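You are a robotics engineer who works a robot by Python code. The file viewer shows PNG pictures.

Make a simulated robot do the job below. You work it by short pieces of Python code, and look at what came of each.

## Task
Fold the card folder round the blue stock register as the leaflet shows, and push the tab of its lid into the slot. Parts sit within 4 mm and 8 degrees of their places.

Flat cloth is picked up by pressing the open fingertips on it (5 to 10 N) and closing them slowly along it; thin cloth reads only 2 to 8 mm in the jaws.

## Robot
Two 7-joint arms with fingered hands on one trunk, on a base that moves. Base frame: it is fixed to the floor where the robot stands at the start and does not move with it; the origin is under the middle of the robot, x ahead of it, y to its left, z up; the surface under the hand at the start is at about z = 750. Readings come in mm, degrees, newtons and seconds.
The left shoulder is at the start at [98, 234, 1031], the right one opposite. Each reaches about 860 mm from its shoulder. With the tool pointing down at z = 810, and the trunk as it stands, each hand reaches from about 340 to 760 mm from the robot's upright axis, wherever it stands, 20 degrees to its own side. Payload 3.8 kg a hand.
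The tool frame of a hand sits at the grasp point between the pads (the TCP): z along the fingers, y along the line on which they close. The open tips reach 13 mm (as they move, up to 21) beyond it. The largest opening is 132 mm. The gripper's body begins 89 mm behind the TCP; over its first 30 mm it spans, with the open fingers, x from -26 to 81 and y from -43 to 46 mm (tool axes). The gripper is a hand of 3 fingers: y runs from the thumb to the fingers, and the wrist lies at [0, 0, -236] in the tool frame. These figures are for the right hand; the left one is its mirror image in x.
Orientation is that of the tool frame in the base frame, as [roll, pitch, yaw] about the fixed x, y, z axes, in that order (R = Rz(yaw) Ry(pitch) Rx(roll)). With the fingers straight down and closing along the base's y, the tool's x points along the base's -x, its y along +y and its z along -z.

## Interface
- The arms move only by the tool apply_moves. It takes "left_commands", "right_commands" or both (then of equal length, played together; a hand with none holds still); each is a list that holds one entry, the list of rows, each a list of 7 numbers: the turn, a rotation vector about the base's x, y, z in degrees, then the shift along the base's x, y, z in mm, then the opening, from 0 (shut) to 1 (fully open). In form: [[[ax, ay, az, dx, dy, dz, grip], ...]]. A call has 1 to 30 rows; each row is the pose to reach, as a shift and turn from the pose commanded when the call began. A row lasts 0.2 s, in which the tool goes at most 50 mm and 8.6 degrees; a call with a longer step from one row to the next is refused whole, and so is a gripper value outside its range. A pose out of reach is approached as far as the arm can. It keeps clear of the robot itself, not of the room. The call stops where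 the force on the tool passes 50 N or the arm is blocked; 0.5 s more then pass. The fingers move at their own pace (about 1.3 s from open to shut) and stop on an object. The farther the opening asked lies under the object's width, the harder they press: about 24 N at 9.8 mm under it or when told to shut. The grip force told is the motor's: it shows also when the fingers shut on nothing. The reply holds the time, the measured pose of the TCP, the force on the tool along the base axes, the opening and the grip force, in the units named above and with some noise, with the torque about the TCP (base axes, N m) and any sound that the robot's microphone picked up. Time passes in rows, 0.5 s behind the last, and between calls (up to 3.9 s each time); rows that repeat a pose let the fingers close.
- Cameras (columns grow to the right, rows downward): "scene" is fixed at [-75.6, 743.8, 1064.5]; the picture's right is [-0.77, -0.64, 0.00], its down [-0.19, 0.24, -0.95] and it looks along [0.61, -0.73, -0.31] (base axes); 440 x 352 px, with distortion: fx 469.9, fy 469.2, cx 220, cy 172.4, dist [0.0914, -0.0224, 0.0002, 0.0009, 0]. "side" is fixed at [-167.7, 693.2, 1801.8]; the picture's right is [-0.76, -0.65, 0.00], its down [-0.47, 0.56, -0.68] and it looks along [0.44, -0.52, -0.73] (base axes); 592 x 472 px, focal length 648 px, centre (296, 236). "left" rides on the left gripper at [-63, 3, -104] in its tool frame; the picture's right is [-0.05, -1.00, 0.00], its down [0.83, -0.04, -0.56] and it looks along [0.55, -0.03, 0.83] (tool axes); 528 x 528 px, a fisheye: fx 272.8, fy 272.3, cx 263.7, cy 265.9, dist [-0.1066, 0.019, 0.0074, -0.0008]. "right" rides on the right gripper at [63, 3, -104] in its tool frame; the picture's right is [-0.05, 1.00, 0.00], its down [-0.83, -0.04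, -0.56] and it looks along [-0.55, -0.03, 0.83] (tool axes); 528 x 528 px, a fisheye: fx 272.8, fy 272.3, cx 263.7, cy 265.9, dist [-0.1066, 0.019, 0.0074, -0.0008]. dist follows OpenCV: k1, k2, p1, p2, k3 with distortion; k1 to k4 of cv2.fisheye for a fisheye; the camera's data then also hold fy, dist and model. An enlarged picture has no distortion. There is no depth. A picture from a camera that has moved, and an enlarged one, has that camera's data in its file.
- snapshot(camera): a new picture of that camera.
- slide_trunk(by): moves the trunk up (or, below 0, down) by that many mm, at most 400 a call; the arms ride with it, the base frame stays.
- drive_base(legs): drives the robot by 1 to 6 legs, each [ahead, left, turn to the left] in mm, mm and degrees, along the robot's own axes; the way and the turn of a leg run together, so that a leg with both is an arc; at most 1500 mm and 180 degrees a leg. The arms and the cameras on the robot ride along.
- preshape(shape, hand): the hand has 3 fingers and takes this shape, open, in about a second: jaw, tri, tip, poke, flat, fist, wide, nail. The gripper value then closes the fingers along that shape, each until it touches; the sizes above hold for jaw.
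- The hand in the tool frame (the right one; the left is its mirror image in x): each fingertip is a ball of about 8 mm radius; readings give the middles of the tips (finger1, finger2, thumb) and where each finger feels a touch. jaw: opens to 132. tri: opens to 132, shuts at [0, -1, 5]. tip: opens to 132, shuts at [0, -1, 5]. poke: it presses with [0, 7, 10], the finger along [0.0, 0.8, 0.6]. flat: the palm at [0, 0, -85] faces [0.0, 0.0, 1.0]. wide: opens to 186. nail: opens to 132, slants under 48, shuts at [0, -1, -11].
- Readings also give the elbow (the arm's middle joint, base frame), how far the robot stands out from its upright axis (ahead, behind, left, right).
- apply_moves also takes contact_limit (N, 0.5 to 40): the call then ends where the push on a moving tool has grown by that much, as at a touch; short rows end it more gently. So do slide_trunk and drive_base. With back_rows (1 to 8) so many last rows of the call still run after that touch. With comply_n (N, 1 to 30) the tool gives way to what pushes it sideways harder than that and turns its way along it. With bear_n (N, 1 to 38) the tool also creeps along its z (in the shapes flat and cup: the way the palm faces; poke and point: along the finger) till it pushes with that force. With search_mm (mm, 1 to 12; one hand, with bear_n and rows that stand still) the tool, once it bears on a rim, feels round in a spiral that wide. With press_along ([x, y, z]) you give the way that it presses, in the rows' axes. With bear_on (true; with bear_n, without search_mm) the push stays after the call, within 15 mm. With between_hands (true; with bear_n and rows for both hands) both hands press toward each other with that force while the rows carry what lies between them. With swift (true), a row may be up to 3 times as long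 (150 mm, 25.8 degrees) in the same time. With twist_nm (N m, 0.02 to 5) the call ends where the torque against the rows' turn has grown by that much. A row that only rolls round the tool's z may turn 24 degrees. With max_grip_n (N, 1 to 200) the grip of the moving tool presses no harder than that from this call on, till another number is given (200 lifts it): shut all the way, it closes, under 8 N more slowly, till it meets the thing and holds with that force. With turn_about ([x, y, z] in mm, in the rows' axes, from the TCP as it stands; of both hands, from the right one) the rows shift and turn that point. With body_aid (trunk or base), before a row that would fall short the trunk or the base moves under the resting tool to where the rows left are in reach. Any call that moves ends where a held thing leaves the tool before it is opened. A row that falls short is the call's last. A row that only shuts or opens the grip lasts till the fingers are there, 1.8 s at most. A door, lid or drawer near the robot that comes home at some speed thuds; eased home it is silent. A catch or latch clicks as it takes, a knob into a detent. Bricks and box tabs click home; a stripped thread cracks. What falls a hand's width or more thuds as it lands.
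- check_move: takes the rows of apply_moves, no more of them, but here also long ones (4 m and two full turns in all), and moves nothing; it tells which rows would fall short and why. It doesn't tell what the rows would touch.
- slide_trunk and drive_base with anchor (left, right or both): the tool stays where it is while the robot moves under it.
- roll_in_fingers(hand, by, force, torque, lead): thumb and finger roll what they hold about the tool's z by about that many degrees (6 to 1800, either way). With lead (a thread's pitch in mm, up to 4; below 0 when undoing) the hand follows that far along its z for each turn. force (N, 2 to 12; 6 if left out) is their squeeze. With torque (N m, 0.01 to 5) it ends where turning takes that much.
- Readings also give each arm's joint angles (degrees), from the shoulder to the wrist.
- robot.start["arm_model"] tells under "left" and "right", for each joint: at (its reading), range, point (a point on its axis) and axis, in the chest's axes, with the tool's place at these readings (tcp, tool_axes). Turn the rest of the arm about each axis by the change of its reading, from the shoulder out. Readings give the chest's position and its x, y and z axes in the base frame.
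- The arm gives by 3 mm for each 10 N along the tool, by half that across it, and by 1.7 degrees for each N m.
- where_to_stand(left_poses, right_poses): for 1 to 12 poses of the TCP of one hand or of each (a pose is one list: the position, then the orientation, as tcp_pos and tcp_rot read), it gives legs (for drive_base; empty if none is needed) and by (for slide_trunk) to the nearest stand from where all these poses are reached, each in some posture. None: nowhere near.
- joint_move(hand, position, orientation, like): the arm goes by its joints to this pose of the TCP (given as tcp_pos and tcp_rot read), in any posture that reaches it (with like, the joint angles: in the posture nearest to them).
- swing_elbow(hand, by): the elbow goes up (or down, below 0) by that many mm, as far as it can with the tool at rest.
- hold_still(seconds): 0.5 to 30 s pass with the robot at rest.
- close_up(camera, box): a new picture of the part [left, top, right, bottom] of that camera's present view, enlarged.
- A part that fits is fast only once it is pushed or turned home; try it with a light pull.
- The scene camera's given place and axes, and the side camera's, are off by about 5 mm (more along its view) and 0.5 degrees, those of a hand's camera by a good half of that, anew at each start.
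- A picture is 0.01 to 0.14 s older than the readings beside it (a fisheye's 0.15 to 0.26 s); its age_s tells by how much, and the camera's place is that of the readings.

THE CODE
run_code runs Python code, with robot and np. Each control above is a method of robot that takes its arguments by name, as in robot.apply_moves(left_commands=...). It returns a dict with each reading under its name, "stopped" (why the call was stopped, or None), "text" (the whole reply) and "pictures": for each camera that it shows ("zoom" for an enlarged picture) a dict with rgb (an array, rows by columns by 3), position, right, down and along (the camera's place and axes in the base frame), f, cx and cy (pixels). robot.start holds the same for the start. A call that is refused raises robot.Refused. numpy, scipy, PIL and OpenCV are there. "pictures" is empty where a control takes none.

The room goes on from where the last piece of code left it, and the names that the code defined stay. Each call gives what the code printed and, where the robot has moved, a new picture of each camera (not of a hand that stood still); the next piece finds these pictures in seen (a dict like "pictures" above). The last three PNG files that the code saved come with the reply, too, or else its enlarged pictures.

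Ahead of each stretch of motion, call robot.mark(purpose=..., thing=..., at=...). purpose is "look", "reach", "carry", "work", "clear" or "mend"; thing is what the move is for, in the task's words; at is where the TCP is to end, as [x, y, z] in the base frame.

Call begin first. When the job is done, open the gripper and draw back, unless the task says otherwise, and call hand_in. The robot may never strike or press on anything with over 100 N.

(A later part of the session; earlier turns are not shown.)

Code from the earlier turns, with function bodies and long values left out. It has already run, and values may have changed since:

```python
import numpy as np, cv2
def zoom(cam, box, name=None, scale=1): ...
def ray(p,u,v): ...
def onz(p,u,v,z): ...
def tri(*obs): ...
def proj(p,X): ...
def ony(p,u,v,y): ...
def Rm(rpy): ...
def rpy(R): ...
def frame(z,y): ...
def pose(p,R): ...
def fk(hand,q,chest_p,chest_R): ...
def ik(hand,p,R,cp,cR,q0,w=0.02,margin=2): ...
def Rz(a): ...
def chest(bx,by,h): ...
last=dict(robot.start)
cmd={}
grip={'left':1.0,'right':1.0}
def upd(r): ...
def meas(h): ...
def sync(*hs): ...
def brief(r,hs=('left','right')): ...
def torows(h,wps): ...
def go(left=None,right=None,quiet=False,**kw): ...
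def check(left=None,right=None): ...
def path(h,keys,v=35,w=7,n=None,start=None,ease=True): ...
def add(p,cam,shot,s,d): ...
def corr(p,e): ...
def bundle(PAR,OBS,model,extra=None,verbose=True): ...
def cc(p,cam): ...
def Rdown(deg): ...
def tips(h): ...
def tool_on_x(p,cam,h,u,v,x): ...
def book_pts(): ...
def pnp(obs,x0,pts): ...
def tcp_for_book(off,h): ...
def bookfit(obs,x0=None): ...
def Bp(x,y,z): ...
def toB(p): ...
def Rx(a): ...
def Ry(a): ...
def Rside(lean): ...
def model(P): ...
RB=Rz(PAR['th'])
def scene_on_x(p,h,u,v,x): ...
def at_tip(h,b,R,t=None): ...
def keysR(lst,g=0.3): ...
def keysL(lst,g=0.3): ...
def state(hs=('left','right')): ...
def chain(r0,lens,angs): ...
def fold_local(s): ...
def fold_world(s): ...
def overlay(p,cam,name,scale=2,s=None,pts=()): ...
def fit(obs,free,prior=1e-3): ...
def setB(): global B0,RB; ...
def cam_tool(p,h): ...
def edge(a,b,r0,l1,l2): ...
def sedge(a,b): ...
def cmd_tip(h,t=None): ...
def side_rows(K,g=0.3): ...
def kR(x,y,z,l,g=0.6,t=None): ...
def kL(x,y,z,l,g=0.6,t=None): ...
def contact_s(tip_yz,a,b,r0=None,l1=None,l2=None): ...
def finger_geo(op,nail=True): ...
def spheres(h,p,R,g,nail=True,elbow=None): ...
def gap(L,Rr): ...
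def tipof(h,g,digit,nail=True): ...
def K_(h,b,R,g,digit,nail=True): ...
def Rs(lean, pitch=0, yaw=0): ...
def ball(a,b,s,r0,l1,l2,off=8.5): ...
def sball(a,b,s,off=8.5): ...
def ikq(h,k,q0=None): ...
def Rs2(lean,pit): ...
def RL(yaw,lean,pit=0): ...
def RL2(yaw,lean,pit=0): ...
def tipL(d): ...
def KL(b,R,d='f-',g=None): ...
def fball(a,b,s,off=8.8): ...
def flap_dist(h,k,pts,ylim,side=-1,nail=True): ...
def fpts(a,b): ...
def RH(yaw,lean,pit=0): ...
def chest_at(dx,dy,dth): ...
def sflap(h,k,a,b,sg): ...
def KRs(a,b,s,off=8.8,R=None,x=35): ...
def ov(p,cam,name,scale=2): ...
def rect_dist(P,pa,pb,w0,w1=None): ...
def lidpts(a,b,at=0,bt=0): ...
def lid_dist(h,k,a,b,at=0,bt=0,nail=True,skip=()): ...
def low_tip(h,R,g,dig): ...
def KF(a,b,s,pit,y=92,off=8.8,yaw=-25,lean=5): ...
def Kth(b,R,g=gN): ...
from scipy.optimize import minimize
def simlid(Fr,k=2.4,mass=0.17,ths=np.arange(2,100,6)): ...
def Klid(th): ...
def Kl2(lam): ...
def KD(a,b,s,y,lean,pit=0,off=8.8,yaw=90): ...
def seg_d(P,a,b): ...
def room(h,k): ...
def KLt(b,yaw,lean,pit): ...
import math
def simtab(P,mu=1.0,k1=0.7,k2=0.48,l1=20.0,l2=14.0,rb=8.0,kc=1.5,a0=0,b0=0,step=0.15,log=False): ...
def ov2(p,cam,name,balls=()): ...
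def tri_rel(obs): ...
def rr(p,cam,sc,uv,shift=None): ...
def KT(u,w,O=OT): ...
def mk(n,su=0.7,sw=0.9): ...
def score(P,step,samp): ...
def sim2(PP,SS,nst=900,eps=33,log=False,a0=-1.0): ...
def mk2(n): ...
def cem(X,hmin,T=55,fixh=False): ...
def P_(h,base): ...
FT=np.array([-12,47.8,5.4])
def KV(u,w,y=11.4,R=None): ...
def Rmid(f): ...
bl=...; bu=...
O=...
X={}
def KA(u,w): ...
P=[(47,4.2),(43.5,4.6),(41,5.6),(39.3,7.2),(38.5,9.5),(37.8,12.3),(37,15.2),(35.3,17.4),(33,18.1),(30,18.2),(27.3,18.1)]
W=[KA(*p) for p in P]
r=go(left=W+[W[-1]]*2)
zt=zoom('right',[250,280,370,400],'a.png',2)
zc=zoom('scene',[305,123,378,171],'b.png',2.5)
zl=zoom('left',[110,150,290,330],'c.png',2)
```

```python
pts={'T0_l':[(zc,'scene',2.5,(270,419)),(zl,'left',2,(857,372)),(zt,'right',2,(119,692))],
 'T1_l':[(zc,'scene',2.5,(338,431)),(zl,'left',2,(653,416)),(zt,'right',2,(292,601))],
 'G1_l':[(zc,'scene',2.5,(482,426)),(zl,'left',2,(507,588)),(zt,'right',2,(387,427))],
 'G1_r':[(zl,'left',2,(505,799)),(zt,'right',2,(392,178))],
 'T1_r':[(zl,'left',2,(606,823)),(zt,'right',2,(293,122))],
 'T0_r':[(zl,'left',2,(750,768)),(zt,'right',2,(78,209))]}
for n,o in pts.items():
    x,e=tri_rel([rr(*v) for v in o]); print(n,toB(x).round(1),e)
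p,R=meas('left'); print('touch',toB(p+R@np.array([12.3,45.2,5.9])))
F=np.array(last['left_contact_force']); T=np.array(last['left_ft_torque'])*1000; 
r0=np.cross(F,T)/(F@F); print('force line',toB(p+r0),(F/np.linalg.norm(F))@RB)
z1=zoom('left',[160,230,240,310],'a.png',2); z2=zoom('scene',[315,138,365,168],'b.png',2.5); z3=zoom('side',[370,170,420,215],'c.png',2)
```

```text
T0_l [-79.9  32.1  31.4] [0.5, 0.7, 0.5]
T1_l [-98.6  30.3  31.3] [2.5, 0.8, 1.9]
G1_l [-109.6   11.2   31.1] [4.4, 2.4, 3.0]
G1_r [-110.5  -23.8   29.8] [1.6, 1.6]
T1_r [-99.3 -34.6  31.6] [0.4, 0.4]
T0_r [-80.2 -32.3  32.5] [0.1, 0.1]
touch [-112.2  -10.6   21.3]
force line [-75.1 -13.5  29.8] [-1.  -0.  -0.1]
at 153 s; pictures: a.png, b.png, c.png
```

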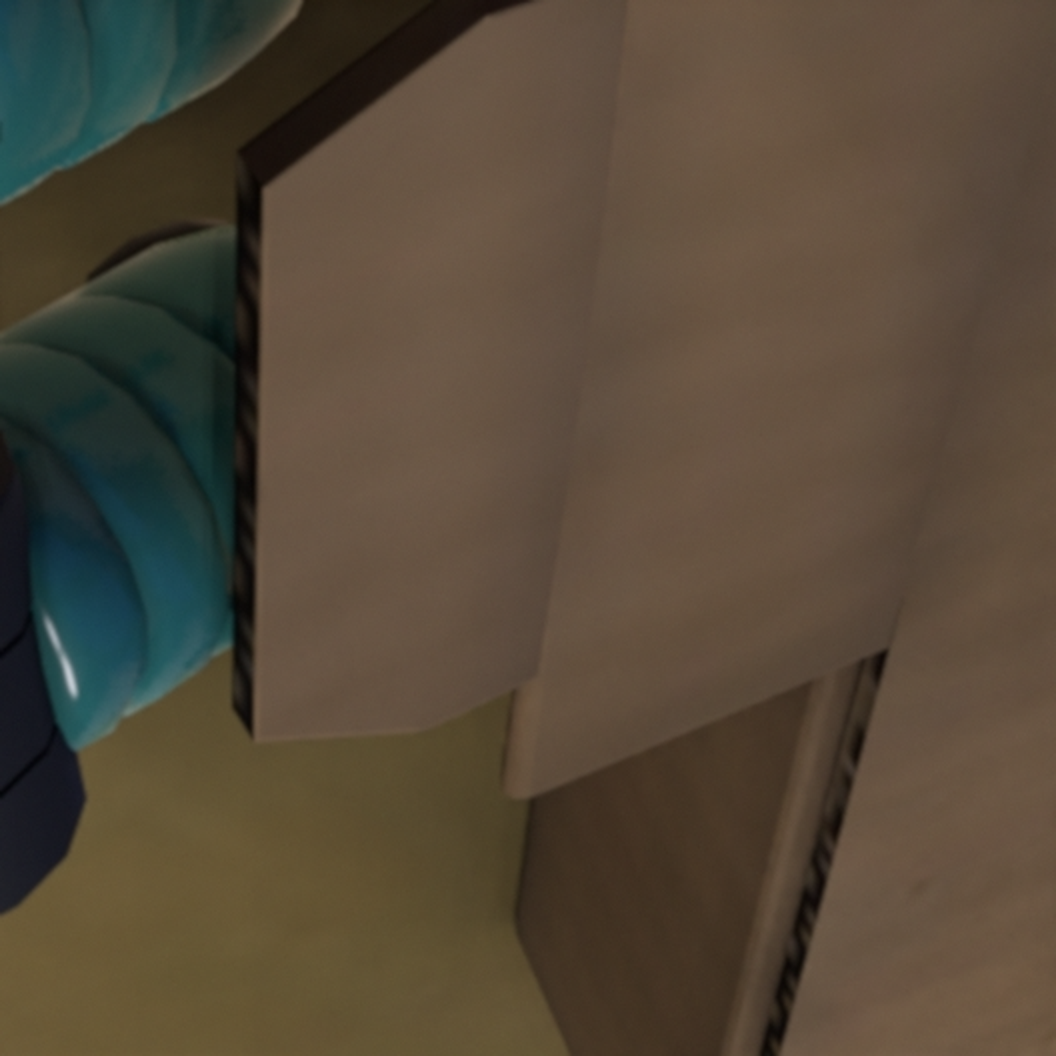

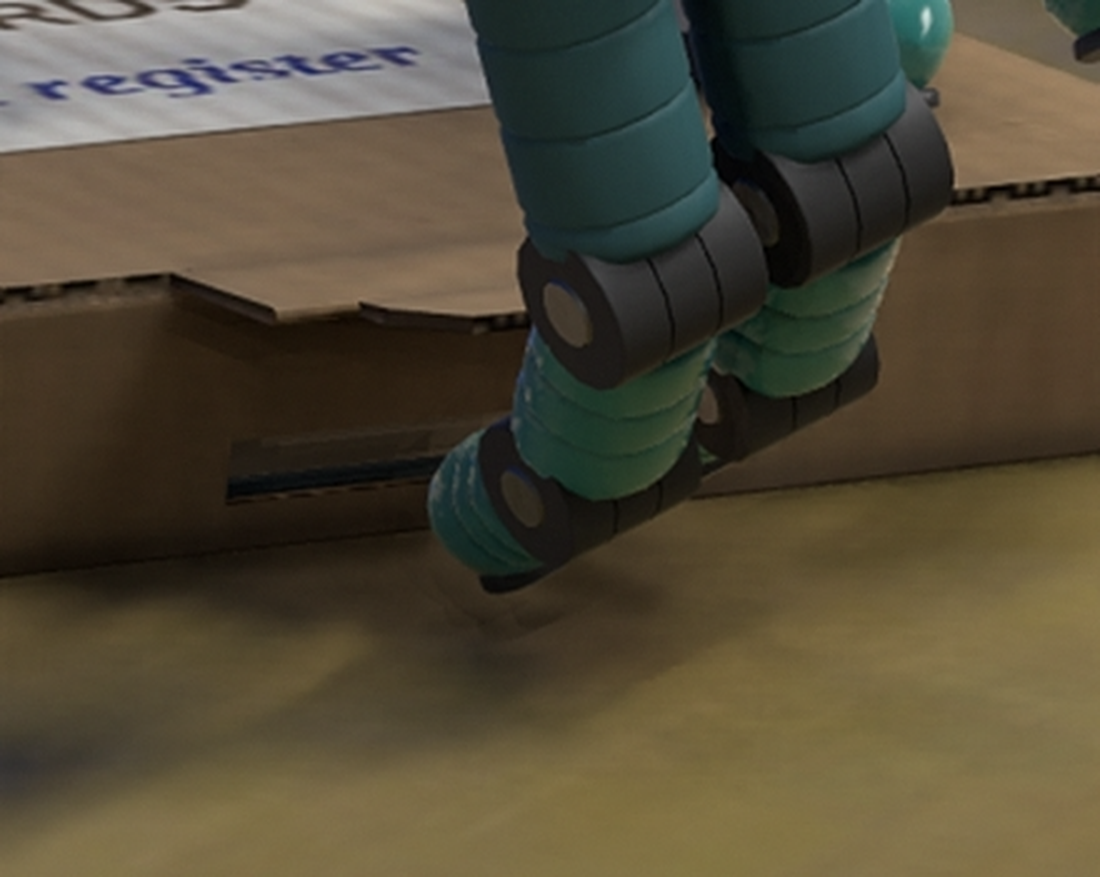

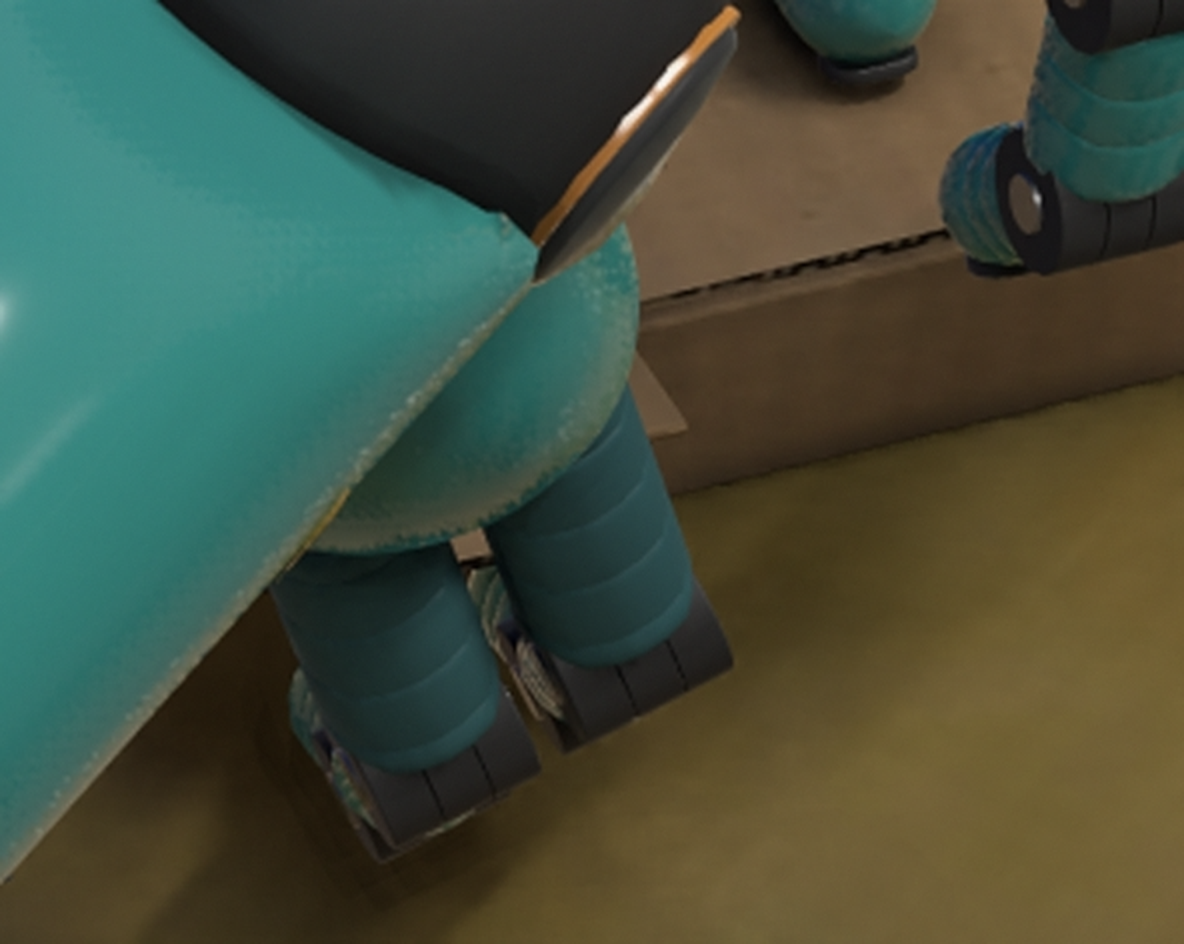

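```python
def ony(p,cam,sc,uv,y):
    o,d,_=rr(p,cam,sc,uv); ob=toB(o); db=d@RB; return ob+db*(y-ob[1])/db[1]
def angs(p,cam,sc,T0,T1,G1,sg):
    a,b,c=ony(p,cam,sc,T0,sg*32),ony(p,cam,sc,T1,sg*32),ony(p,cam,sc,G1,sg*17)
    al=np.degrees(np.arctan2(a[2]-b[2],a[0]-b[0])); tot=np.degrees(np.arctan2(b[2]-c[2],b[0]-c[0]))
    print(a.round(1),b.round(1),c.round(1),'alpha',round(al,1),'beta',round(tot-al,1),'len',np.linalg.norm((a-b)[[0,2]]).round(1),np.linalg.norm((b-c)[[0,2]]).round(1))
angs(zt,'right',2,(119,692),(292,601),(387,427),1); angs(zt,'right',2,(78,209),(293,122),(392,178),-1)
angs(zl,'left',2,(857,372),(653,416),(507,588),1); angs(zl,'left',2,(750,768),(606,823),(505,799),-1)
r=upd(robot.hold_still(seconds=1)); brief(r); state(); print(np.array(last['left_contact_force'])@RB,np.array(last['right_contact_force'])@RB)
zt=zoom('right',[250,280,370,400],'a.png',2); zr=zoom('right',[205,140,285,220],'b.png',2)
```

```text
[-80.3  32.   31.4] [-100.1   32.    28. ] [-112.7   17.    22.8] alpha 9.8 beta 12.5 len 20.0 13.7
[-80.4 -32.   32.1] [-100.1  -32.    28.9] [-112.2  -17.    23.2] alpha 9.2 beta 15.9 len 20.0 13.3
[-79.3  32.   31.8] [-100.2   32.    32.5] [-113.4   17.    34.4] alpha -2.1 beta -5.9 len 20.9 13.4
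[-80.3 -32.   32.6] [-100.5  -32.    33.2] [-113.6  -17.    34.4] alpha -1.6 beta -3.7 len 20.2 13.1
t 154.2 stopped: None
  left [404.2, -261.2, 796.4] [-145.1, -20.8, -120.4] F [0.8, -0.1, 0.0] open 79.1 gf 0.0 tips [[-12.4, 47.4, 6.3], [11.8, 46.5, 6.3], [-0.2, -48.2, 4.0]] q [98.1, 50.5, -68.3, 128.9, -122.1, 59.1, 67.9]
  right [355.4, -332.5, 792.5] [160.7, 0.1, -120.5] F [-1.1, 0.0, 9.4] open 42.0 gf 0.0 tips [[12.1, 30.0, -10.7], [-12.2, 30.1, -11.3], [0.1, -30.4, -11.3]] q [97.8, 74.1, -64.2, 129.3, 105.2, -78.5, -60.7]
  | right_touch: [-, -, [0.3, -53.7, -7.4]]
left tips(B) [array([-111.7,   11.6,   10.8]), array([-111. ,  -10.8,   19.9]), array([-34.6,  20.3,  68. ])] F [0.8, -0.1, 0.0] T [0.0, 0.01, 0.02]
right tips(B) [array([-107.2,  -86.8,   61.5]), array([-107.1,  -62.5,   62.1]), array([-50. , -74.8,  42.1])] F [-1.1, 0.0, 9.4] T [-0.22, -0.37, -0.05]
[0.7 0.3 0. ] [-0.9 -0.6  9.4]
at 154 s; pictures: scene, side, a.png, b.png
```

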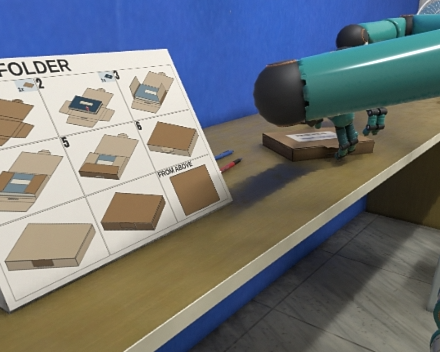

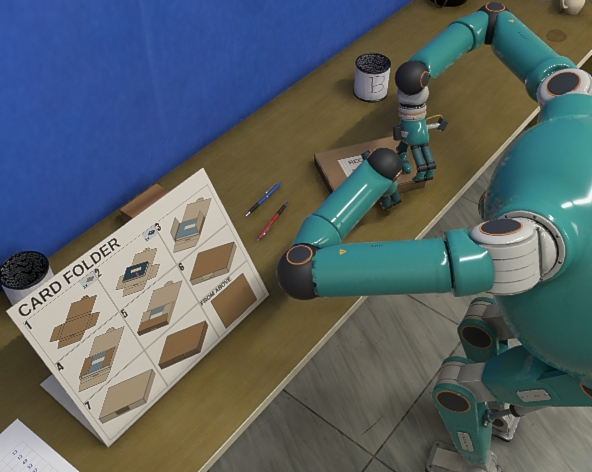

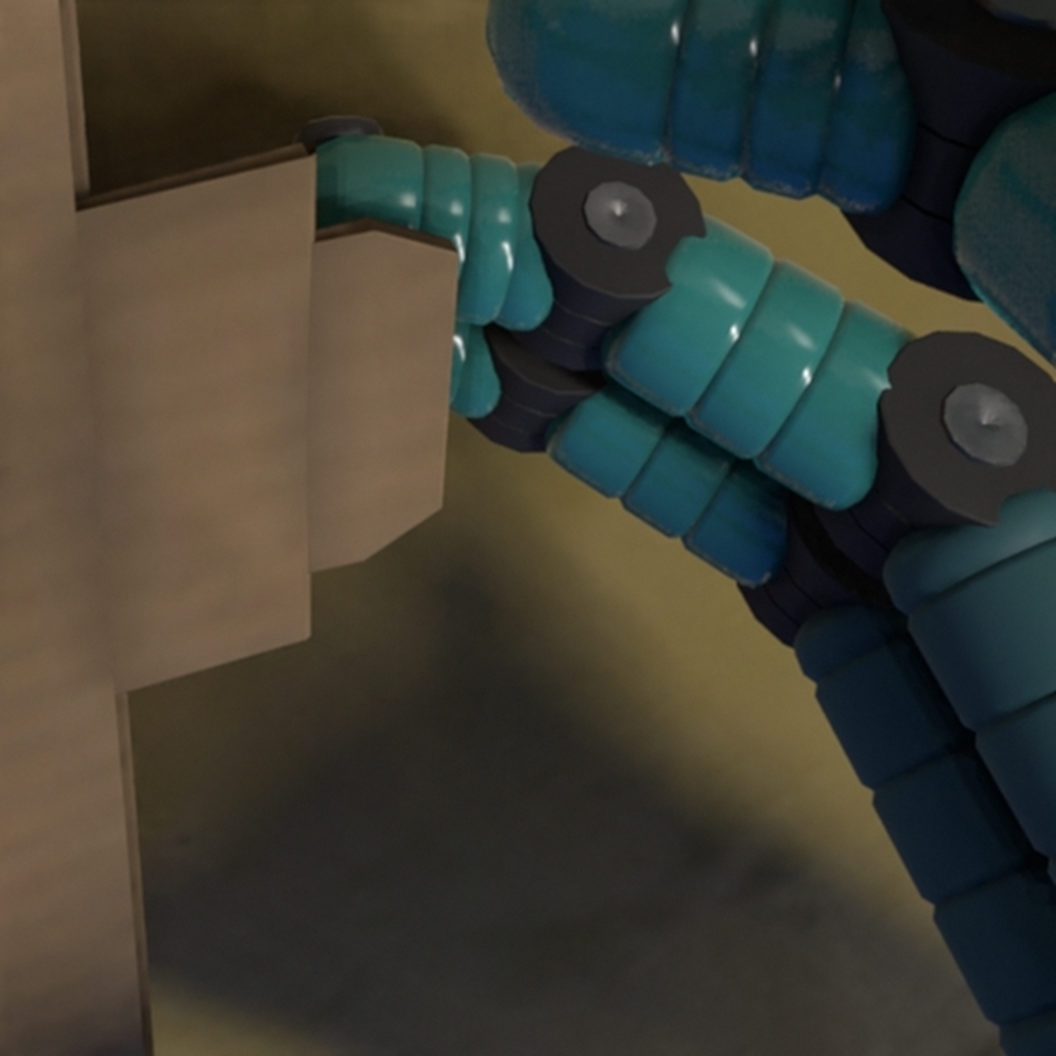

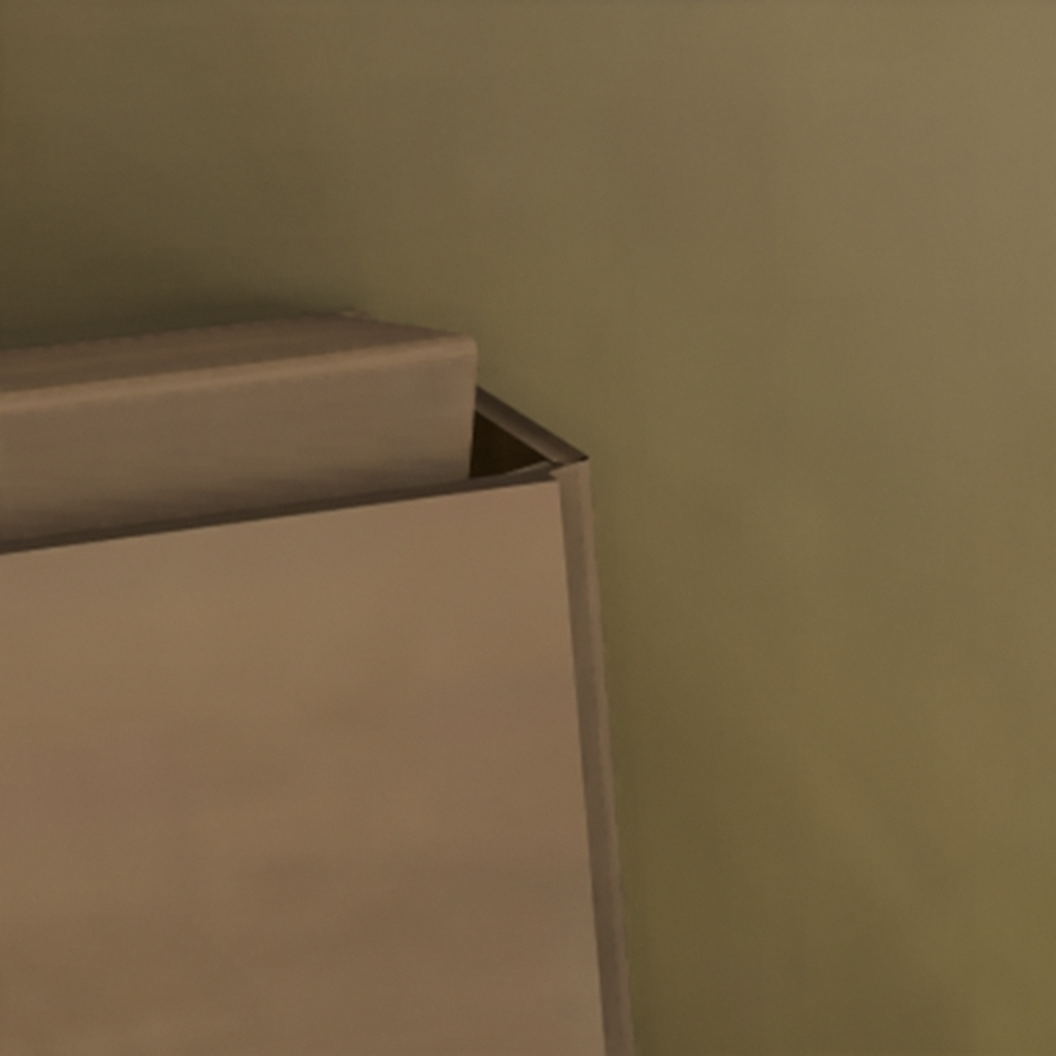

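```python
def sim3(P,s=7.5,k1=2.5,k2=1.5,kc=1.6,P0=8,du=0,dw=0,h=2.5,log=False,fr=4.5):
    l1,l2=20.3,13.6; Y=25.; x=np.array([-1.,-2.,0,0]); ra,r2=-1.,-2.; ya=yb=Y; U0=0; out=[]; bmax=0
    pts=[]
    for p,q in zip(P[:-1],P[1:]):
        n=max(1,int(math.dist(p,q)/1.0)); pts+=[(p[0]+(q[0]-p[0])*i/n+du,p[1]+(q[1]-p[1])*i/n+dw) for i in range(1,n+1)]
    def Ep(t,y,k): t=abs(t); return (0.5*k*t*t if t<y else 0.5*k*y*y+k*y*(t-y)+0.125*k*(t-y)**2)/57.3
    def dseg(pu,pw,au,aw,eu,ew,l):
        t=min(max((pu-au)*eu+(pw-aw)*ew,0),l); return math.hypot(pu-au-t*eu,pw-aw-t*ew),t
    for bu,bw in pts:
        def f(v,ret=False):
            a,b,U,Wl=v; ca,sa=math.cos(a/57.3),math.sin(a/57.3); eu,ew=math.cos((a+b)/57.3),math.sin((a+b)/57.3); cu,cw=U+l1*ca,Wl+l1*sa
            E=Ep(a-ra,ya,k1)+Ep(b-r2,yb,k2)+(-P0*Wl+0.4*Wl*Wl if Wl<0 else -P0*Wl+20*Wl*Wl)+0.75*U*U+fr*math.hypot(U-U0,0.05); F=0; tt=0
            for hh in (0,h):
                d,t=dseg(bu,bw-hh,cu,cw,eu,ew,l2-0.8); d=min(d,dseg(bu,bw-hh,U,Wl,ca,sa,l1)[0]); pen=max(8.8-d,0); E+=0.25*kc*pen*pen; F+=0.5*kc*pen; tt=tt or t
            pen=max(2.0-(-(s-1.2-U)*sa+(2.0-Wl)*ca),0); E+=10*pen*pen
            tu,tw=cu+l2*eu,cw+l2*ew
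            if tw>2: E+=5*max(s+0.5-tu,0)**2
            return (F,tt) if ret else E
        x=minimize(lambda v:f(v*[3,3,1,1]),x/[3,3,1,1],method='BFGS',options=dict(gtol=2e-2,maxiter=40)).x*[3,3,1,1]; U0=x[2]
        e=max(abs(x[0]-ra)-ya,0)*.75; ra+=np.sign(x[0]-ra)*e; ya+=e/3
        e=max(abs(x[1]-r2)-yb,0)*.75; r2+=np.sign(x[1]-r2)*e; yb+=e/3; bmax=max(bmax,x[1]); out.append([bu,bw,*x,*f(x,True)])
    return np.array(out),round(bmax),round(r2),round(ra)
PB=[(29.5,-11),(30.5,-4),(31,3),(28.5,9),(24,11.5),(19,11),(14,9)]
o,*r_=sim3(PB); print(r_); print(o[::3].round(1))
for kw in (dict(s=6),dict(s=9),dict(k2=2.5),dict(k1=1.2,k2=0.8),dict(P0=5),dict(du=1.3),dict(du=-1.3),dict(dw=1.3),dict(dw=-1.3),dict(kc=1.0),dict(kc=2.5)): print(kw,sim3(PB,**kw)[1:])
```

```text
[139, 85, -1]
[[ 29.6 -10.   -1.6  -2.   -0.    0.2   0.    9.9]
 [ 30.1  -7.    0.3   3.1  -0.    0.1   0.8   9.3]
 [ 30.5  -4.    2.2   8.4  -0.    0.1   1.7   9.1]
 [ 30.7  -1.    4.5  14.6  -0.    0.    2.8   9.1]
 [ 30.9   2.    8.3  19.2  -0.   -0.4   3.5   9.4]
 [ 30.2   5.   12.9  23.4  -0.   -0.8   4.4   9.2]
 [ 28.9   8.   15.2  35.4  -0.   -1.1   5.2   8.9]
 [ 26.7  10.   17.9  44.9  -0.1  -1.5   6.4   8.1]
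 [ 24.   11.5   3.1  85.8  -1.1   0.    6.6  10.5]
 [ 21.   11.2   1.2  98.4  -1.9   0.1   7.4  10.1]
 [ 18.   10.6  -0.5 113.   -2.3   0.1   8.3   9.9]
 [ 15.    9.4  -9.9 133.5  -2.5   0.1   7.3  12.1]]
{'s': 6} (27, 1, 18)
{'s': 9} (138, 84, -1)
{'k2': 2.5} (19, -2, 15)
{'k1': 1.2, 'k2': 0.8} (152, 95, -1)
{'P0': 5} (37, 9, 11)
{'du': 1.3} (132, 80, -1)
{'du': -1.3} (54, 22, 7)
{'dw': 1.3} (138, 84, -1)
{'dw': -1.3} (38, 9, 8)
{'kc': 1.0} (48, 17, -1)
{'kc': 2.5} (144, 89, -1)
at 154 s; pictures: none, as the robot has not moved
```

```python
import inspect
from PIL import Image
ims=[]
for c in ['scene','side','left','right']:
    r=robot.snapshot(camera=c)
    im=Image.fromarray(r['pictures'][c]['rgb'].astype('uint8'))
    ims.append(im)
W=Image.new('RGB',(1120,1000))
W.paste(ims[0],(0,0));W.paste(ims[1],(528,0));W.paste(ims[2],(0,472));W.paste(ims[3],(528,472))
W.save('all.png')
print(r['text'])
```

```text
taken
at 154 s; pictures: all.png
```

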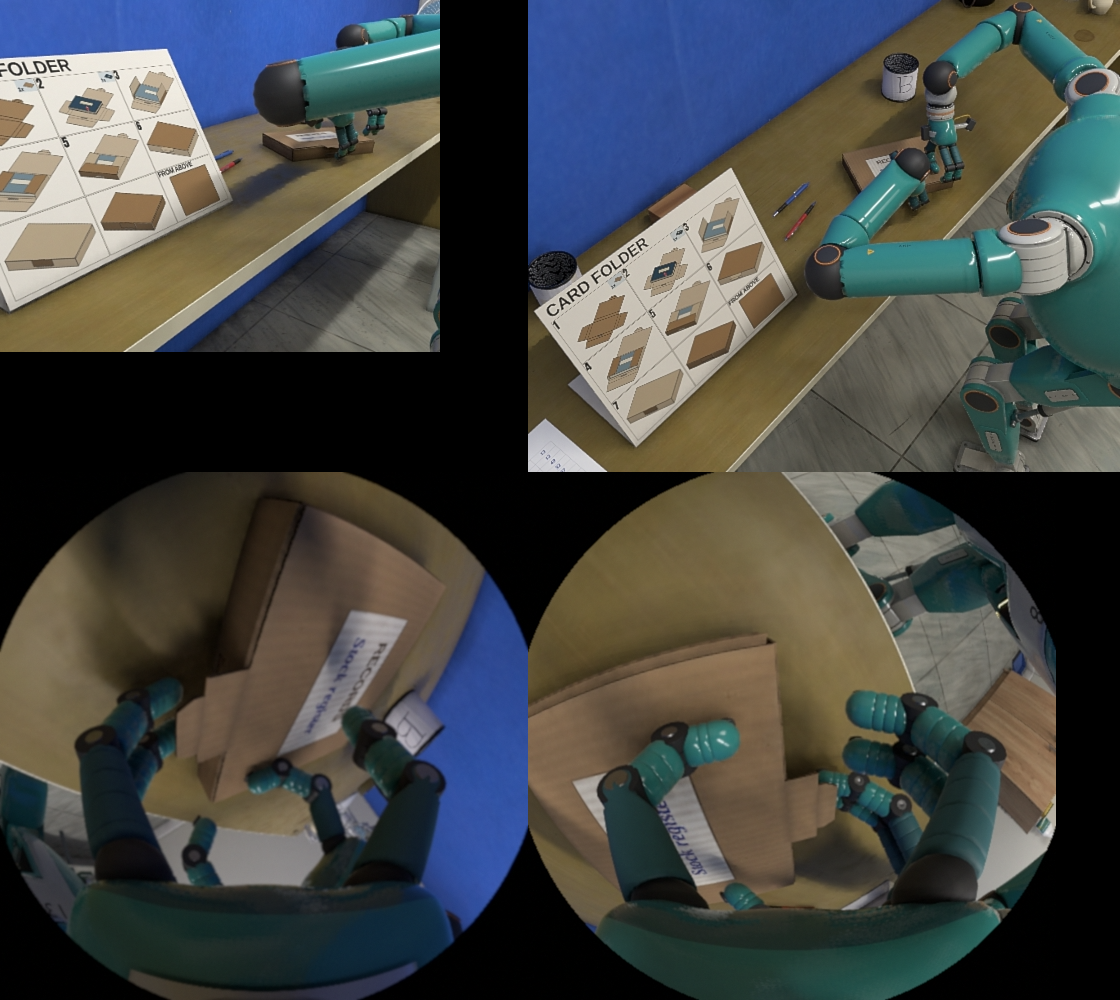

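```python
p=zoom('scene',[0,170,180,290],'leaf.png')
p=zoom('scene',[305,123,378,171],'sc.png')
p=zoom('right',[250,280,370,400],'rt.png')
```

```text
at 154 s; pictures: leaf.png, sc.png, rt.png
```

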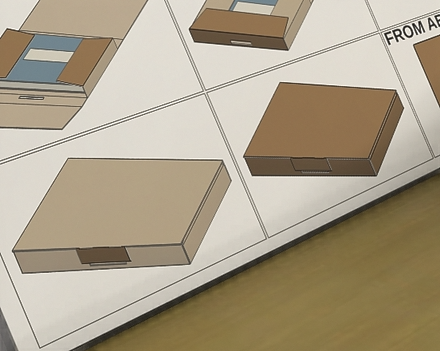

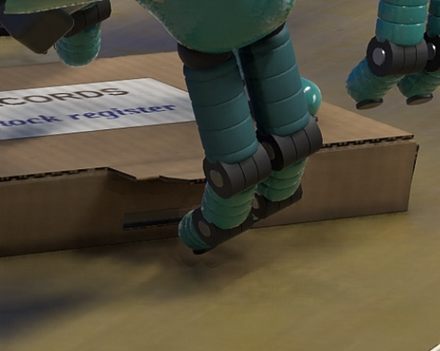

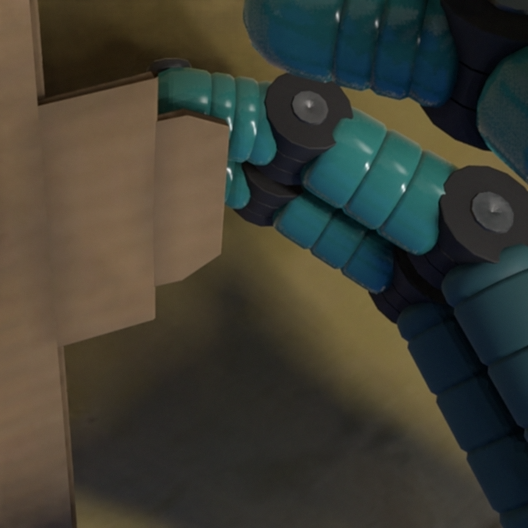

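```python
print(finger_geo(0.6*132,True), finger_geo(0.33*132,True))
p=zoom('scene',[328,146,352,165],'a.png',2)
p=zoom('left',[90,170,210,290],'b.png',1.6)
p=zoom('right',[300,200,400,310],'c.png',1.6)
state(); print(cmd['left'][0],cmd['right'][0],grip)
print([k for k in last.keys()])
```

```text
(array([47.9,  5. ]), array([ 55.3, -17.8]), array([ 59. , -50.6]), array([ 30., -91.])) (array([ 29.8, -11. ]), array([ 51.2, -21.9]), array([ 62.1, -53. ]), array([ 30., -91.]))
left tips(B) [array([-111.7,   11.6,   10.8]), array([-111. ,  -10.8,   19.9]), array([-34.6,  20.3,  68. ])] F [0.8, -0.1, 0.0] T [0.0, 0.01, 0.02]
right tips(B) [array([-107.2,  -86.8,   61.5]), array([-107.1,  -62.5,   62.1]), array([-50. , -74.8,  42.1])] F [-1.1, 0.0, 9.4] T [-0.22, -0.37, -0.05]
[ 405.2 -261.7  796.3] [ 354.3 -332.2  790.2] {'left': 0.6, 'right': np.float64(0.33)}
['stopped', 'text', 'clock', 'left_tcp_pos', 'left_tcp_rot', 'left_contact_force', 'left_ft_torque', 'left_opening', 'left_grip_force', 'left_shape', 'left_fingertips', 'left_joint angles', 'left_elbow', 'right_tcp_pos', 'right_tcp_rot', 'right_contact_force', 'right_ft_torque', 'right_opening', 'right_grip_force', 'right_shape', 'right_fingertips', 'right_joint angles', 'right_elbow', 'trunk travel left (down, up)', 'robot x, y, heading', 'stands out', 'chest position', 'chest axes', 'pictures', 'arm_model', "right joints allow a turn about the tool's z of", 'right_touch', 'left_mean force', 'right_mean force', 'stopped in row 6 (right hand)', "left joints allow a turn about the tool's z of", 'left_touch', 'stopped in row 6 (left hand)', 'stopped in row 7 (left hand)']
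at 154 s; pictures: a.png, b.png, c.png
```

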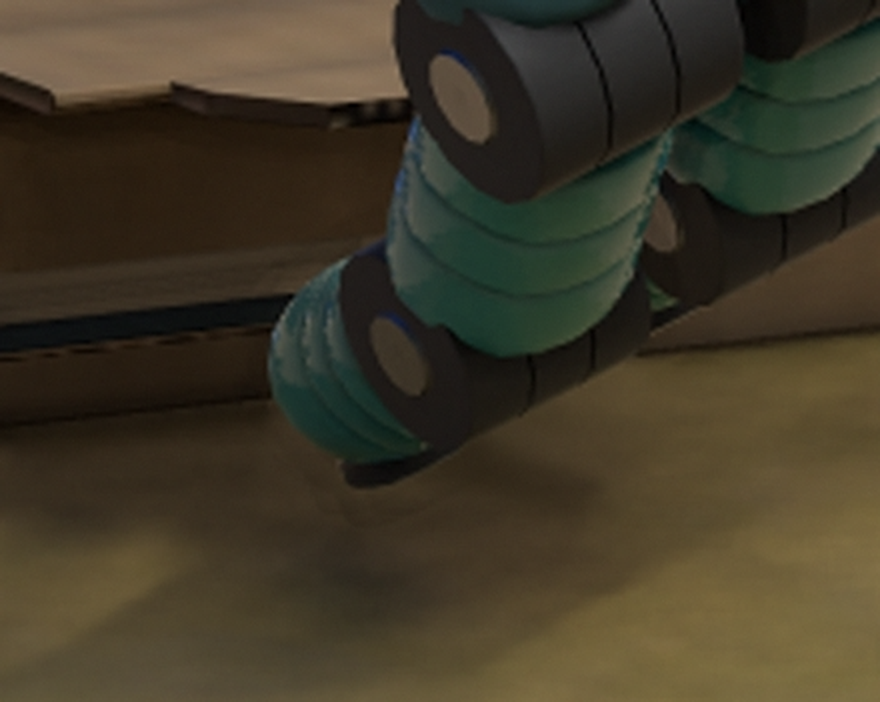

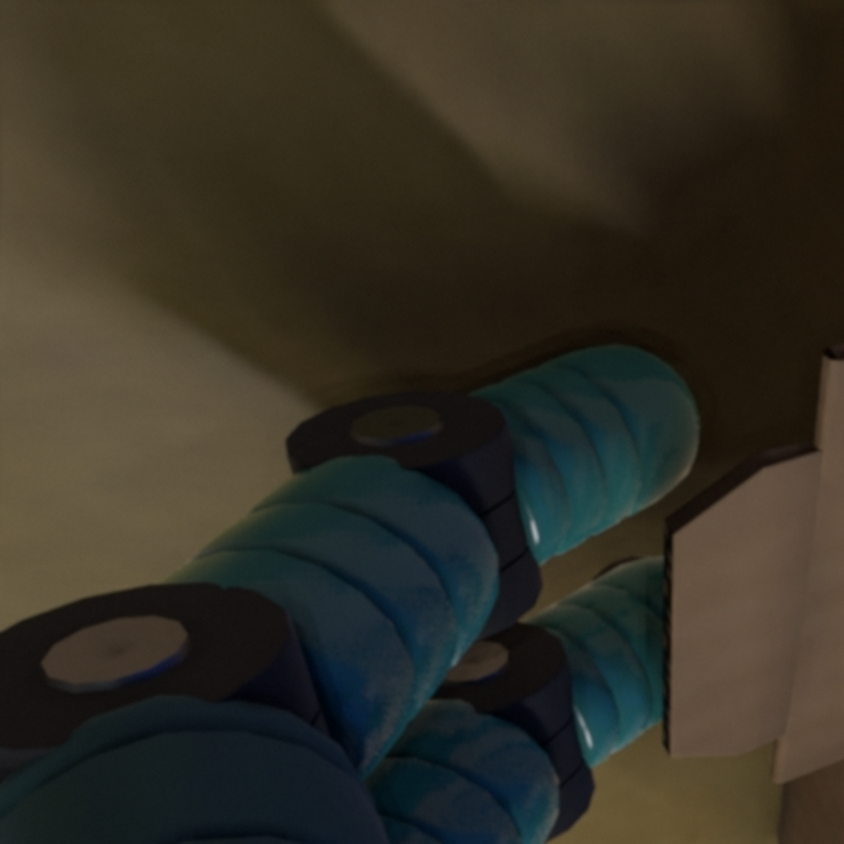

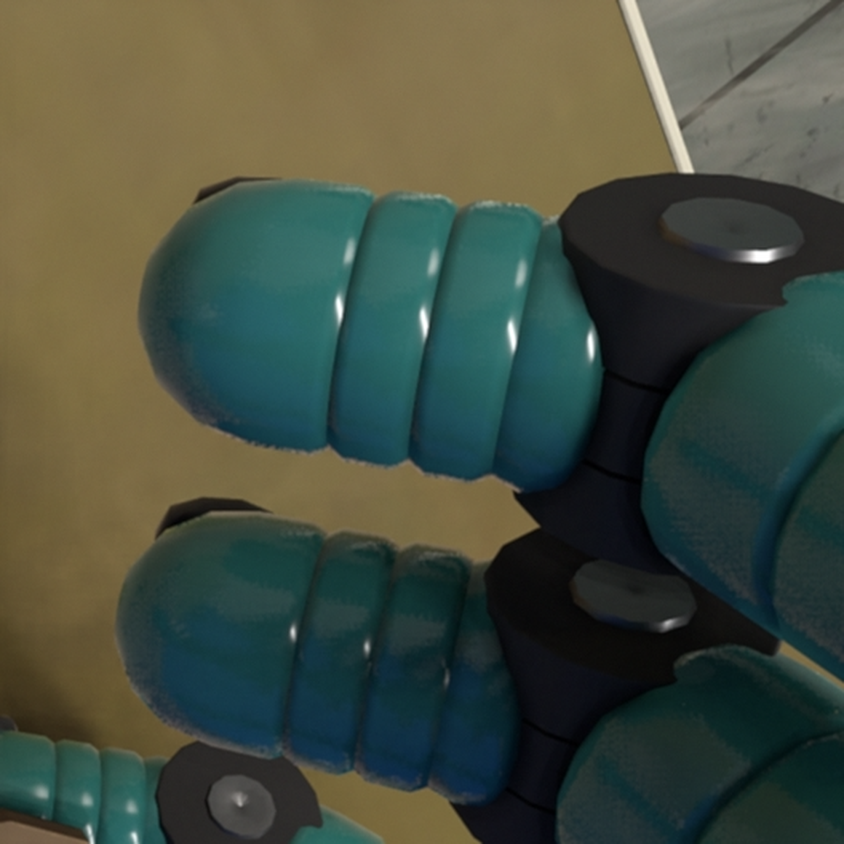

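```python
import time
t0=time.time()
PB=[(30.5,-11),(31.5,-4),(32.5,3),(30,9.5),(25.5,12.5),(21,12.5)]
for kw in [dict(s=10.5,P0=10),dict(s=9,P0=10),dict(s=9,P0=7),dict(s=10.5,P0=7),dict(s=10.5,P0=10,k2=2.5),dict(s=10.5,P0=10,kc=1),dict(s=10.5,P0=10,du=-1.5,dw=-1.5),dict(s=10.5,P0=10,du=1.5,dw=1.5),dict(s=10.5,P0=10,du=1.5,dw=-1.5),dict(s=10.5,P0=10,du=-1.5,dw=1.5),dict(s=10.5,P0=10,kc=4),dict(s=7.5,P0=10)]:
    o,bm,r2,ra=sim3(PB,**kw); print(kw,bm,r2,ra,'Fmax',o[:,6].max().round(1),'amax',o[:,2].max().round(0),'Wmin',o[:,5].min().round(1),'U',o[-1,4].round(1))
o,bm,r2,ra=sim3(PB,s=10.5,P0=10)
np.set_printoptions(suppress=True,linewidth=160)
print(o[::2].round(1)); print(time.time()-t0)
```

```text
{'s': 10.5, 'P0': 10} 103 58 -1 Fmax 6.6 amax 3.0 Wmin 0.1 U -1.5
{'s': 9, 'P0': 10} 103 58 -1 Fmax 6.7 amax 4.0 Wmin 0.0 U -1.5
{'s': 9, 'P0': 7} 102 58 -1 Fmax 6.7 amax 9.0 Wmin -0.8 U -1.5
{'s': 10.5, 'P0': 7} 103 58 -1 Fmax 6.7 amax 4.0 Wmin -0.2 U -1.5
{'s': 10.5, 'P0': 10, 'k2': 2.5} 84 44 -1 Fmax 9.3 amax 11.0 Wmin -1.2 U -3.0
{'s': 10.5, 'P0': 10, 'kc': 1} 94 52 -1 Fmax 6.0 amax 3.0 Wmin 0.1 U -1.1
{'s': 10.5, 'P0': 10, 'du': -1.5, 'dw': -1.5} 106 60 -1 Fmax 7.8 amax 3.0 Wmin 0.0 U -2.2
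{'s': 10.5, 'P0': 10, 'du': 1.5, 'dw': 1.5} 99 55 -1 Fmax 5.7 amax 2.0 Wmin 0.1 U -1.0
{'s': 10.5, 'P0': 10, 'du': 1.5, 'dw': -1.5} 93 50 -1 Fmax 7.0 amax 3.0 Wmin 0.1 U -1.7
{'s': 10.5, 'P0': 10, 'du': -1.5, 'dw': 1.5} 111 64 -1 Fmax 6.1 amax 3.0 Wmin 0.1 U -1.3
{'s': 10.5, 'P0': 10, 'kc': 4} 113 66 -1 Fmax 7.8 amax 3.0 Wmin 0.1 U -2.0
{'s': 7.5, 'P0': 10} 102 58 -1 Fmax 6.7 amax 9.0 Wmin -0.3 U -1.5
[[ 30.6 -10.   -1.5  -2.1   0.    0.2   0.   10.9]
 [ 30.9  -8.   -0.8   1.8  -0.    0.2   0.5  10.5]
 [ 31.2  -6.   -0.    6.1  -0.    0.2   1.2  10.2]
 [ 31.5  -4.    0.7  10.5  -0.    0.2   1.8  10.1]
 [ 31.8  -2.    1.6  15.6  -0.    0.1   2.6  10.2]
 [ 32.1   0.    2.4  21.   -0.    0.1   3.4  10.5]
 [ 32.4   2.    2.7  28.2  -0.1   0.1   3.7  10.9]
 [ 32.1   4.1   2.7  37.2  -0.1   0.1   4.   11.1]
 [ 31.2   6.2   2.7  47.4  -0.2   0.1   4.5  11.2]
 [ 30.4   8.4   2.5  57.5  -0.3   0.1   4.7  11.7]
 [ 29.1  10.1   2.1  66.9  -0.4   0.1   4.9  12. ]
 [ 27.3  11.3   1.7  76.3  -0.6   0.1   5.3  12. ]
 [ 25.5  12.5   1.2  85.3  -0.8   0.1   5.5  12.3]
 [ 23.2  12.5   0.7  94.   -1.1   0.1   6.1  11.8]
 [ 21.   12.5   0.1 103.2  -1.5   0.1   6.6  11.5]]
2.0102739334106445
at 154 s; pictures: none, as the robot has not moved
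```

```python
R0=cmd['right']; print(toB(R0[0]+R0[1]@np.array([0,-30.2,-12.0])))
RR=RH(90,20,0)
for pit in (-21,-12,-8,-6,-3,0):
    Rl=RH(90,-35,pit)
    out=[]
    for (u,w) in [(41,10),(40,-12),(19,-14),(21,3),(14,12.5),(10,12.5),(16,13),(8,13)]:
        k=KV(u,w,12.5,Rl); out.append((gap(k,Kth((-41,-75,35),RR))[0],gap(k,Kth((-54,-75,40),RR))[0]))
    print(pit,out, ikq('left',KV(19,-14,12.5,Rl))[:3], ikq('left',KV(41,10,12.5,Rl))[:3])
print(last['left_joint angles'],last['left_elbow'],last['right_joint angles'])
```

```text
[-51.1 -75.   40.2]
-21 [(48.0, 46.0), (38.6, 38.5), (36.5, 37.1), (39.8, 41.1), (43.0, 42.4), (42.6, 42.1), (43.4, 42.8), (42.3, 42.2)] (array([ 102.,   51.,  -66.,  128., -116.,   60.,   67.]), np.float64(0.0), np.float64(0.0)) (array([  98.,   53.,  -67.,  132., -121.,   60.,   69.]), np.float64(0.0), np.float64(0.0))
-12 [(40.2, 38.9), (34.0, 33.3), (32.8, 34.8), (35.4, 36.7), (36.2, 31.4), (35.3, 30.6), (36.6, 31.6), (34.5, 30.2)] (array([ 107.,   47.,  -69.,  129., -121.,   69.,   70.]), np.float64(0.0), np.float64(0.0)) (array([ 103.,   48.,  -70.,  134., -126.,   69.,   72.]), np.float64(0.0), np.float64(0.0))
-8 [(34.6, 31.2), (28.7, 27.8), (27.3, 29.6), (29.1, 28.8), (28.3, 23.0), (27.2, 22.2), (28.7, 23.2), (26.5, 21.7)] (array([ 109.,   45.,  -70.,  130., -123.,   73.,   72.]), np.float64(0.0), np.float64(0.0)) (array([ 105.,   46.,  -72.,  134., -128.,   74.,   74.]), np.float64(0.0), np.float64(0.0))
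-6 [(31.9, 27.4), (26.0, 24.8), (24.6, 25.8), (25.9, 24.9), (24.4, 18.8), (23.2, 18.0), (24.7, 19.0), (22.5, 17.4)] (array([ 110.,   43.,  -71.,  130., -124.,   75.,   72.]), np.float64(0.0), np.float64(0.0)) (array([ 106.,   45.,  -72.,  134., -129.,   76.,   74.]), np.float64(0.0), np.float64(0.0))
-3 [(27.8, 21.7), (22.1, 20.5), (20.1, 20.2), (20.9, 19.0), (18.5, 12.5), (17.2, 11.8), (18.8, 12.8), (16.4, 11.1)] (array([ 111.,   42.,  -72.,  130., -125.,   78.,   73.]), np.float64(0.0), np.float64(0.0)) (array([ 107.,   43.,  -74.,  134., -130.,   79.,   75.]), np.float64(0.0), np.float64(0.0))
0 [(23.7, 16.2), (18.4, 16.1), (15.5, 14.6), (16.0, 13.3), (12.6, 6.2), (11.2, 5.4), (12.9, 6.6), (10.3, 4.9)] (array([ 113.,   40.,  -73.,  130., -126.,   81.,   74.]), np.float64(0.0), np.float64(0.0)) (array([ 109.,   41.,  -75.,  134., -131.,   82.,   76.]), np.float64(0.0), np.float64(0.0))
[98.1, 50.5, -68.3, 128.9, -122.1, 59.1, 67.9] [276.0, 162.2, 966.0] [97.8, 74.1, -64.2, 129.3, 105.2, -78.5, -60.7]
at 154 s; pictures: none, as the robot has not moved
```

```python
RW=RH(90,-35,-6)
Lk=[KV(37,16,11.8,RH(90,-35,-19)),KV(43,5,12,RH(90,-35,-14)),KV(39,-12,12.5,RH(90,-35,-8)),KV(29,-17,12.5,RW),KV(21,-15.5,12.5,RW)]
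L=path('left',Lk,v=9,w=3,n=13)
Rr=path('right',[Kth((-51,-75,34.8),RR)],n=3)+path('right',[Kth((-41,-75,34.5),RR)],n=8,start=Kth((-51,-75,34.8),RR))
for k in L: print(toB(k[0]+k[1]@FT).round(1),toB(k[0]+k[1]@(FT*[-1,1,1])).round(1))
check(left=L,right=Rr)
```

```text
[-112.9   11.5   11.5] [-112.9  -10.9   20. ]
[-117.1   11.9   12.5] [-117.1  -10.7   20.7]
[-121.3   11.8   14.7] [-121.3  -11.    22.3]
[-124.5   11.5   18.4] [-124.5  -11.5   25.3]
[-126.5   11.6   23.1] [-126.5  -11.6   29.3]
[-126.6   12.5   28.2] [-126.6  -10.9   33.6]
[-125.5   12.7   34.3] [-125.5  -10.8   38.8]
[-123.8   12.6   39.9] [-123.8  -11.1   43.7]
[-121.3   12.3   43.8] [-121.3  -11.5   46.9]
[-115.6   12.4   46.7] [-115.6  -11.5   49.4]
[-109.9   12.4   47.1] [-109.9  -11.5   49.6]
[-106.1   12.5   46.2] [-106.1  -11.4   48.7]
[-104.8   12.5   45.7] [-104.8  -11.4   48.2]
every row is in reach
left fingertips at the last pose, as now bent (base frame): [[380.0, -246.0, 796.0], [369.0, -267.0, 799.0], [445.0, -291.0, 854.0]]
right fingertips at the last pose, as now bent (base frame): [[336.0, -335.0, 805.0], [348.0, -315.0, 805.0], [391.0, -354.0, 784.0]]
at 154 s; pictures: scene, side
```

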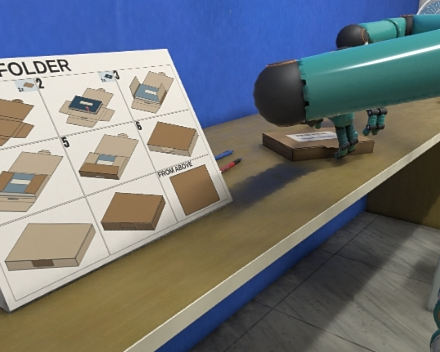

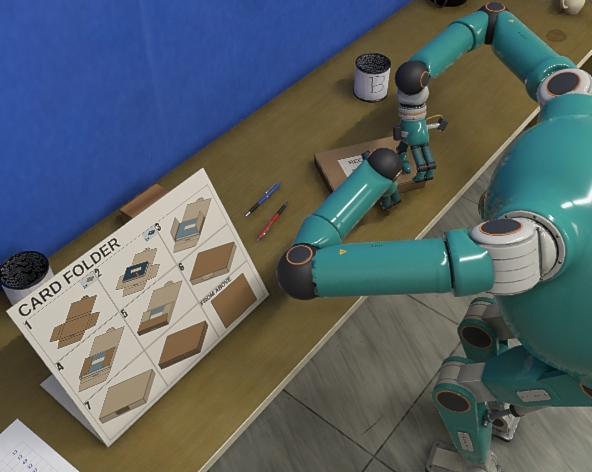

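```python
p0c=zoom('right',[205,140,285,220]); p0s=zoom('scene',[255,118,380,178])
robot.mark(purpose='work',thing="card folder's lid and tab: slide the lid back so the front wall supports the tab, fingers above the tongue",at=L[-1][0].round(0).tolist())
r=go(left=L,right=Rr); state()
p1c=zoom('right',[205,140,285,220],'a.png',1.5); p1t=zoom('right',[240,270,370,400],'b.png',1.5); p1s=zoom('scene',[255,118,380,178],'c.png',2)
```

```text
t 158.0 stopped: None
  left [407.0, -271.3, 830.4] [-145.0, -6.0, -120.5] F [-0.1, 0.1, 0.5] open 79.1 gf 0.1 tips [[-12.4, 47.4, 6.3], [11.8, 46.5, 6.3], [-0.2, -48.2, 4.0]] q [109.4, 43.3, -70.6, 129.9, -123.8, 75.3, 72.3]
  right [362.1, -335.9, 790.5] [161.3, 0.2, -120.4] F [-3.7, 0.8, 15.7] open 41.8 gf 0.1 tips [[12.1, 30.0, -10.7], [-12.2, 30.1, -11.3], [0.1, -30.7, -11.8]] q [97.3, 74.8, -64.1, 128.2, 104.9, -78.8, -62.4]
  | right_touch: [-, -, [-0.1, -52.4, -7.9]]
  | left joints allow a turn about the tool's z of: [300.0, -140.0]
  | right joints allow a turn about the tool's z of: [240.0, -110.0]
left tips(B) [array([-104.1,   13.2,   45.9]), array([-103.4,  -10.8,   49. ]), array([-27.1,   6.9, 103.6])] F [-0.1, 0.1, 0.5] T [0.06, 0.02, -0.03]
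right tips(B) [array([-99.9, -86.4,  59.2]), array([-99.8, -62.1,  59.9]), array([-42.1, -74.3,  40.8])] F [-3.7, 0.8, 15.7] T [-0.42, -0.66, -0.06]
at 158 s; pictures: scene, right, left, side, a.png, b.png, c.png
```

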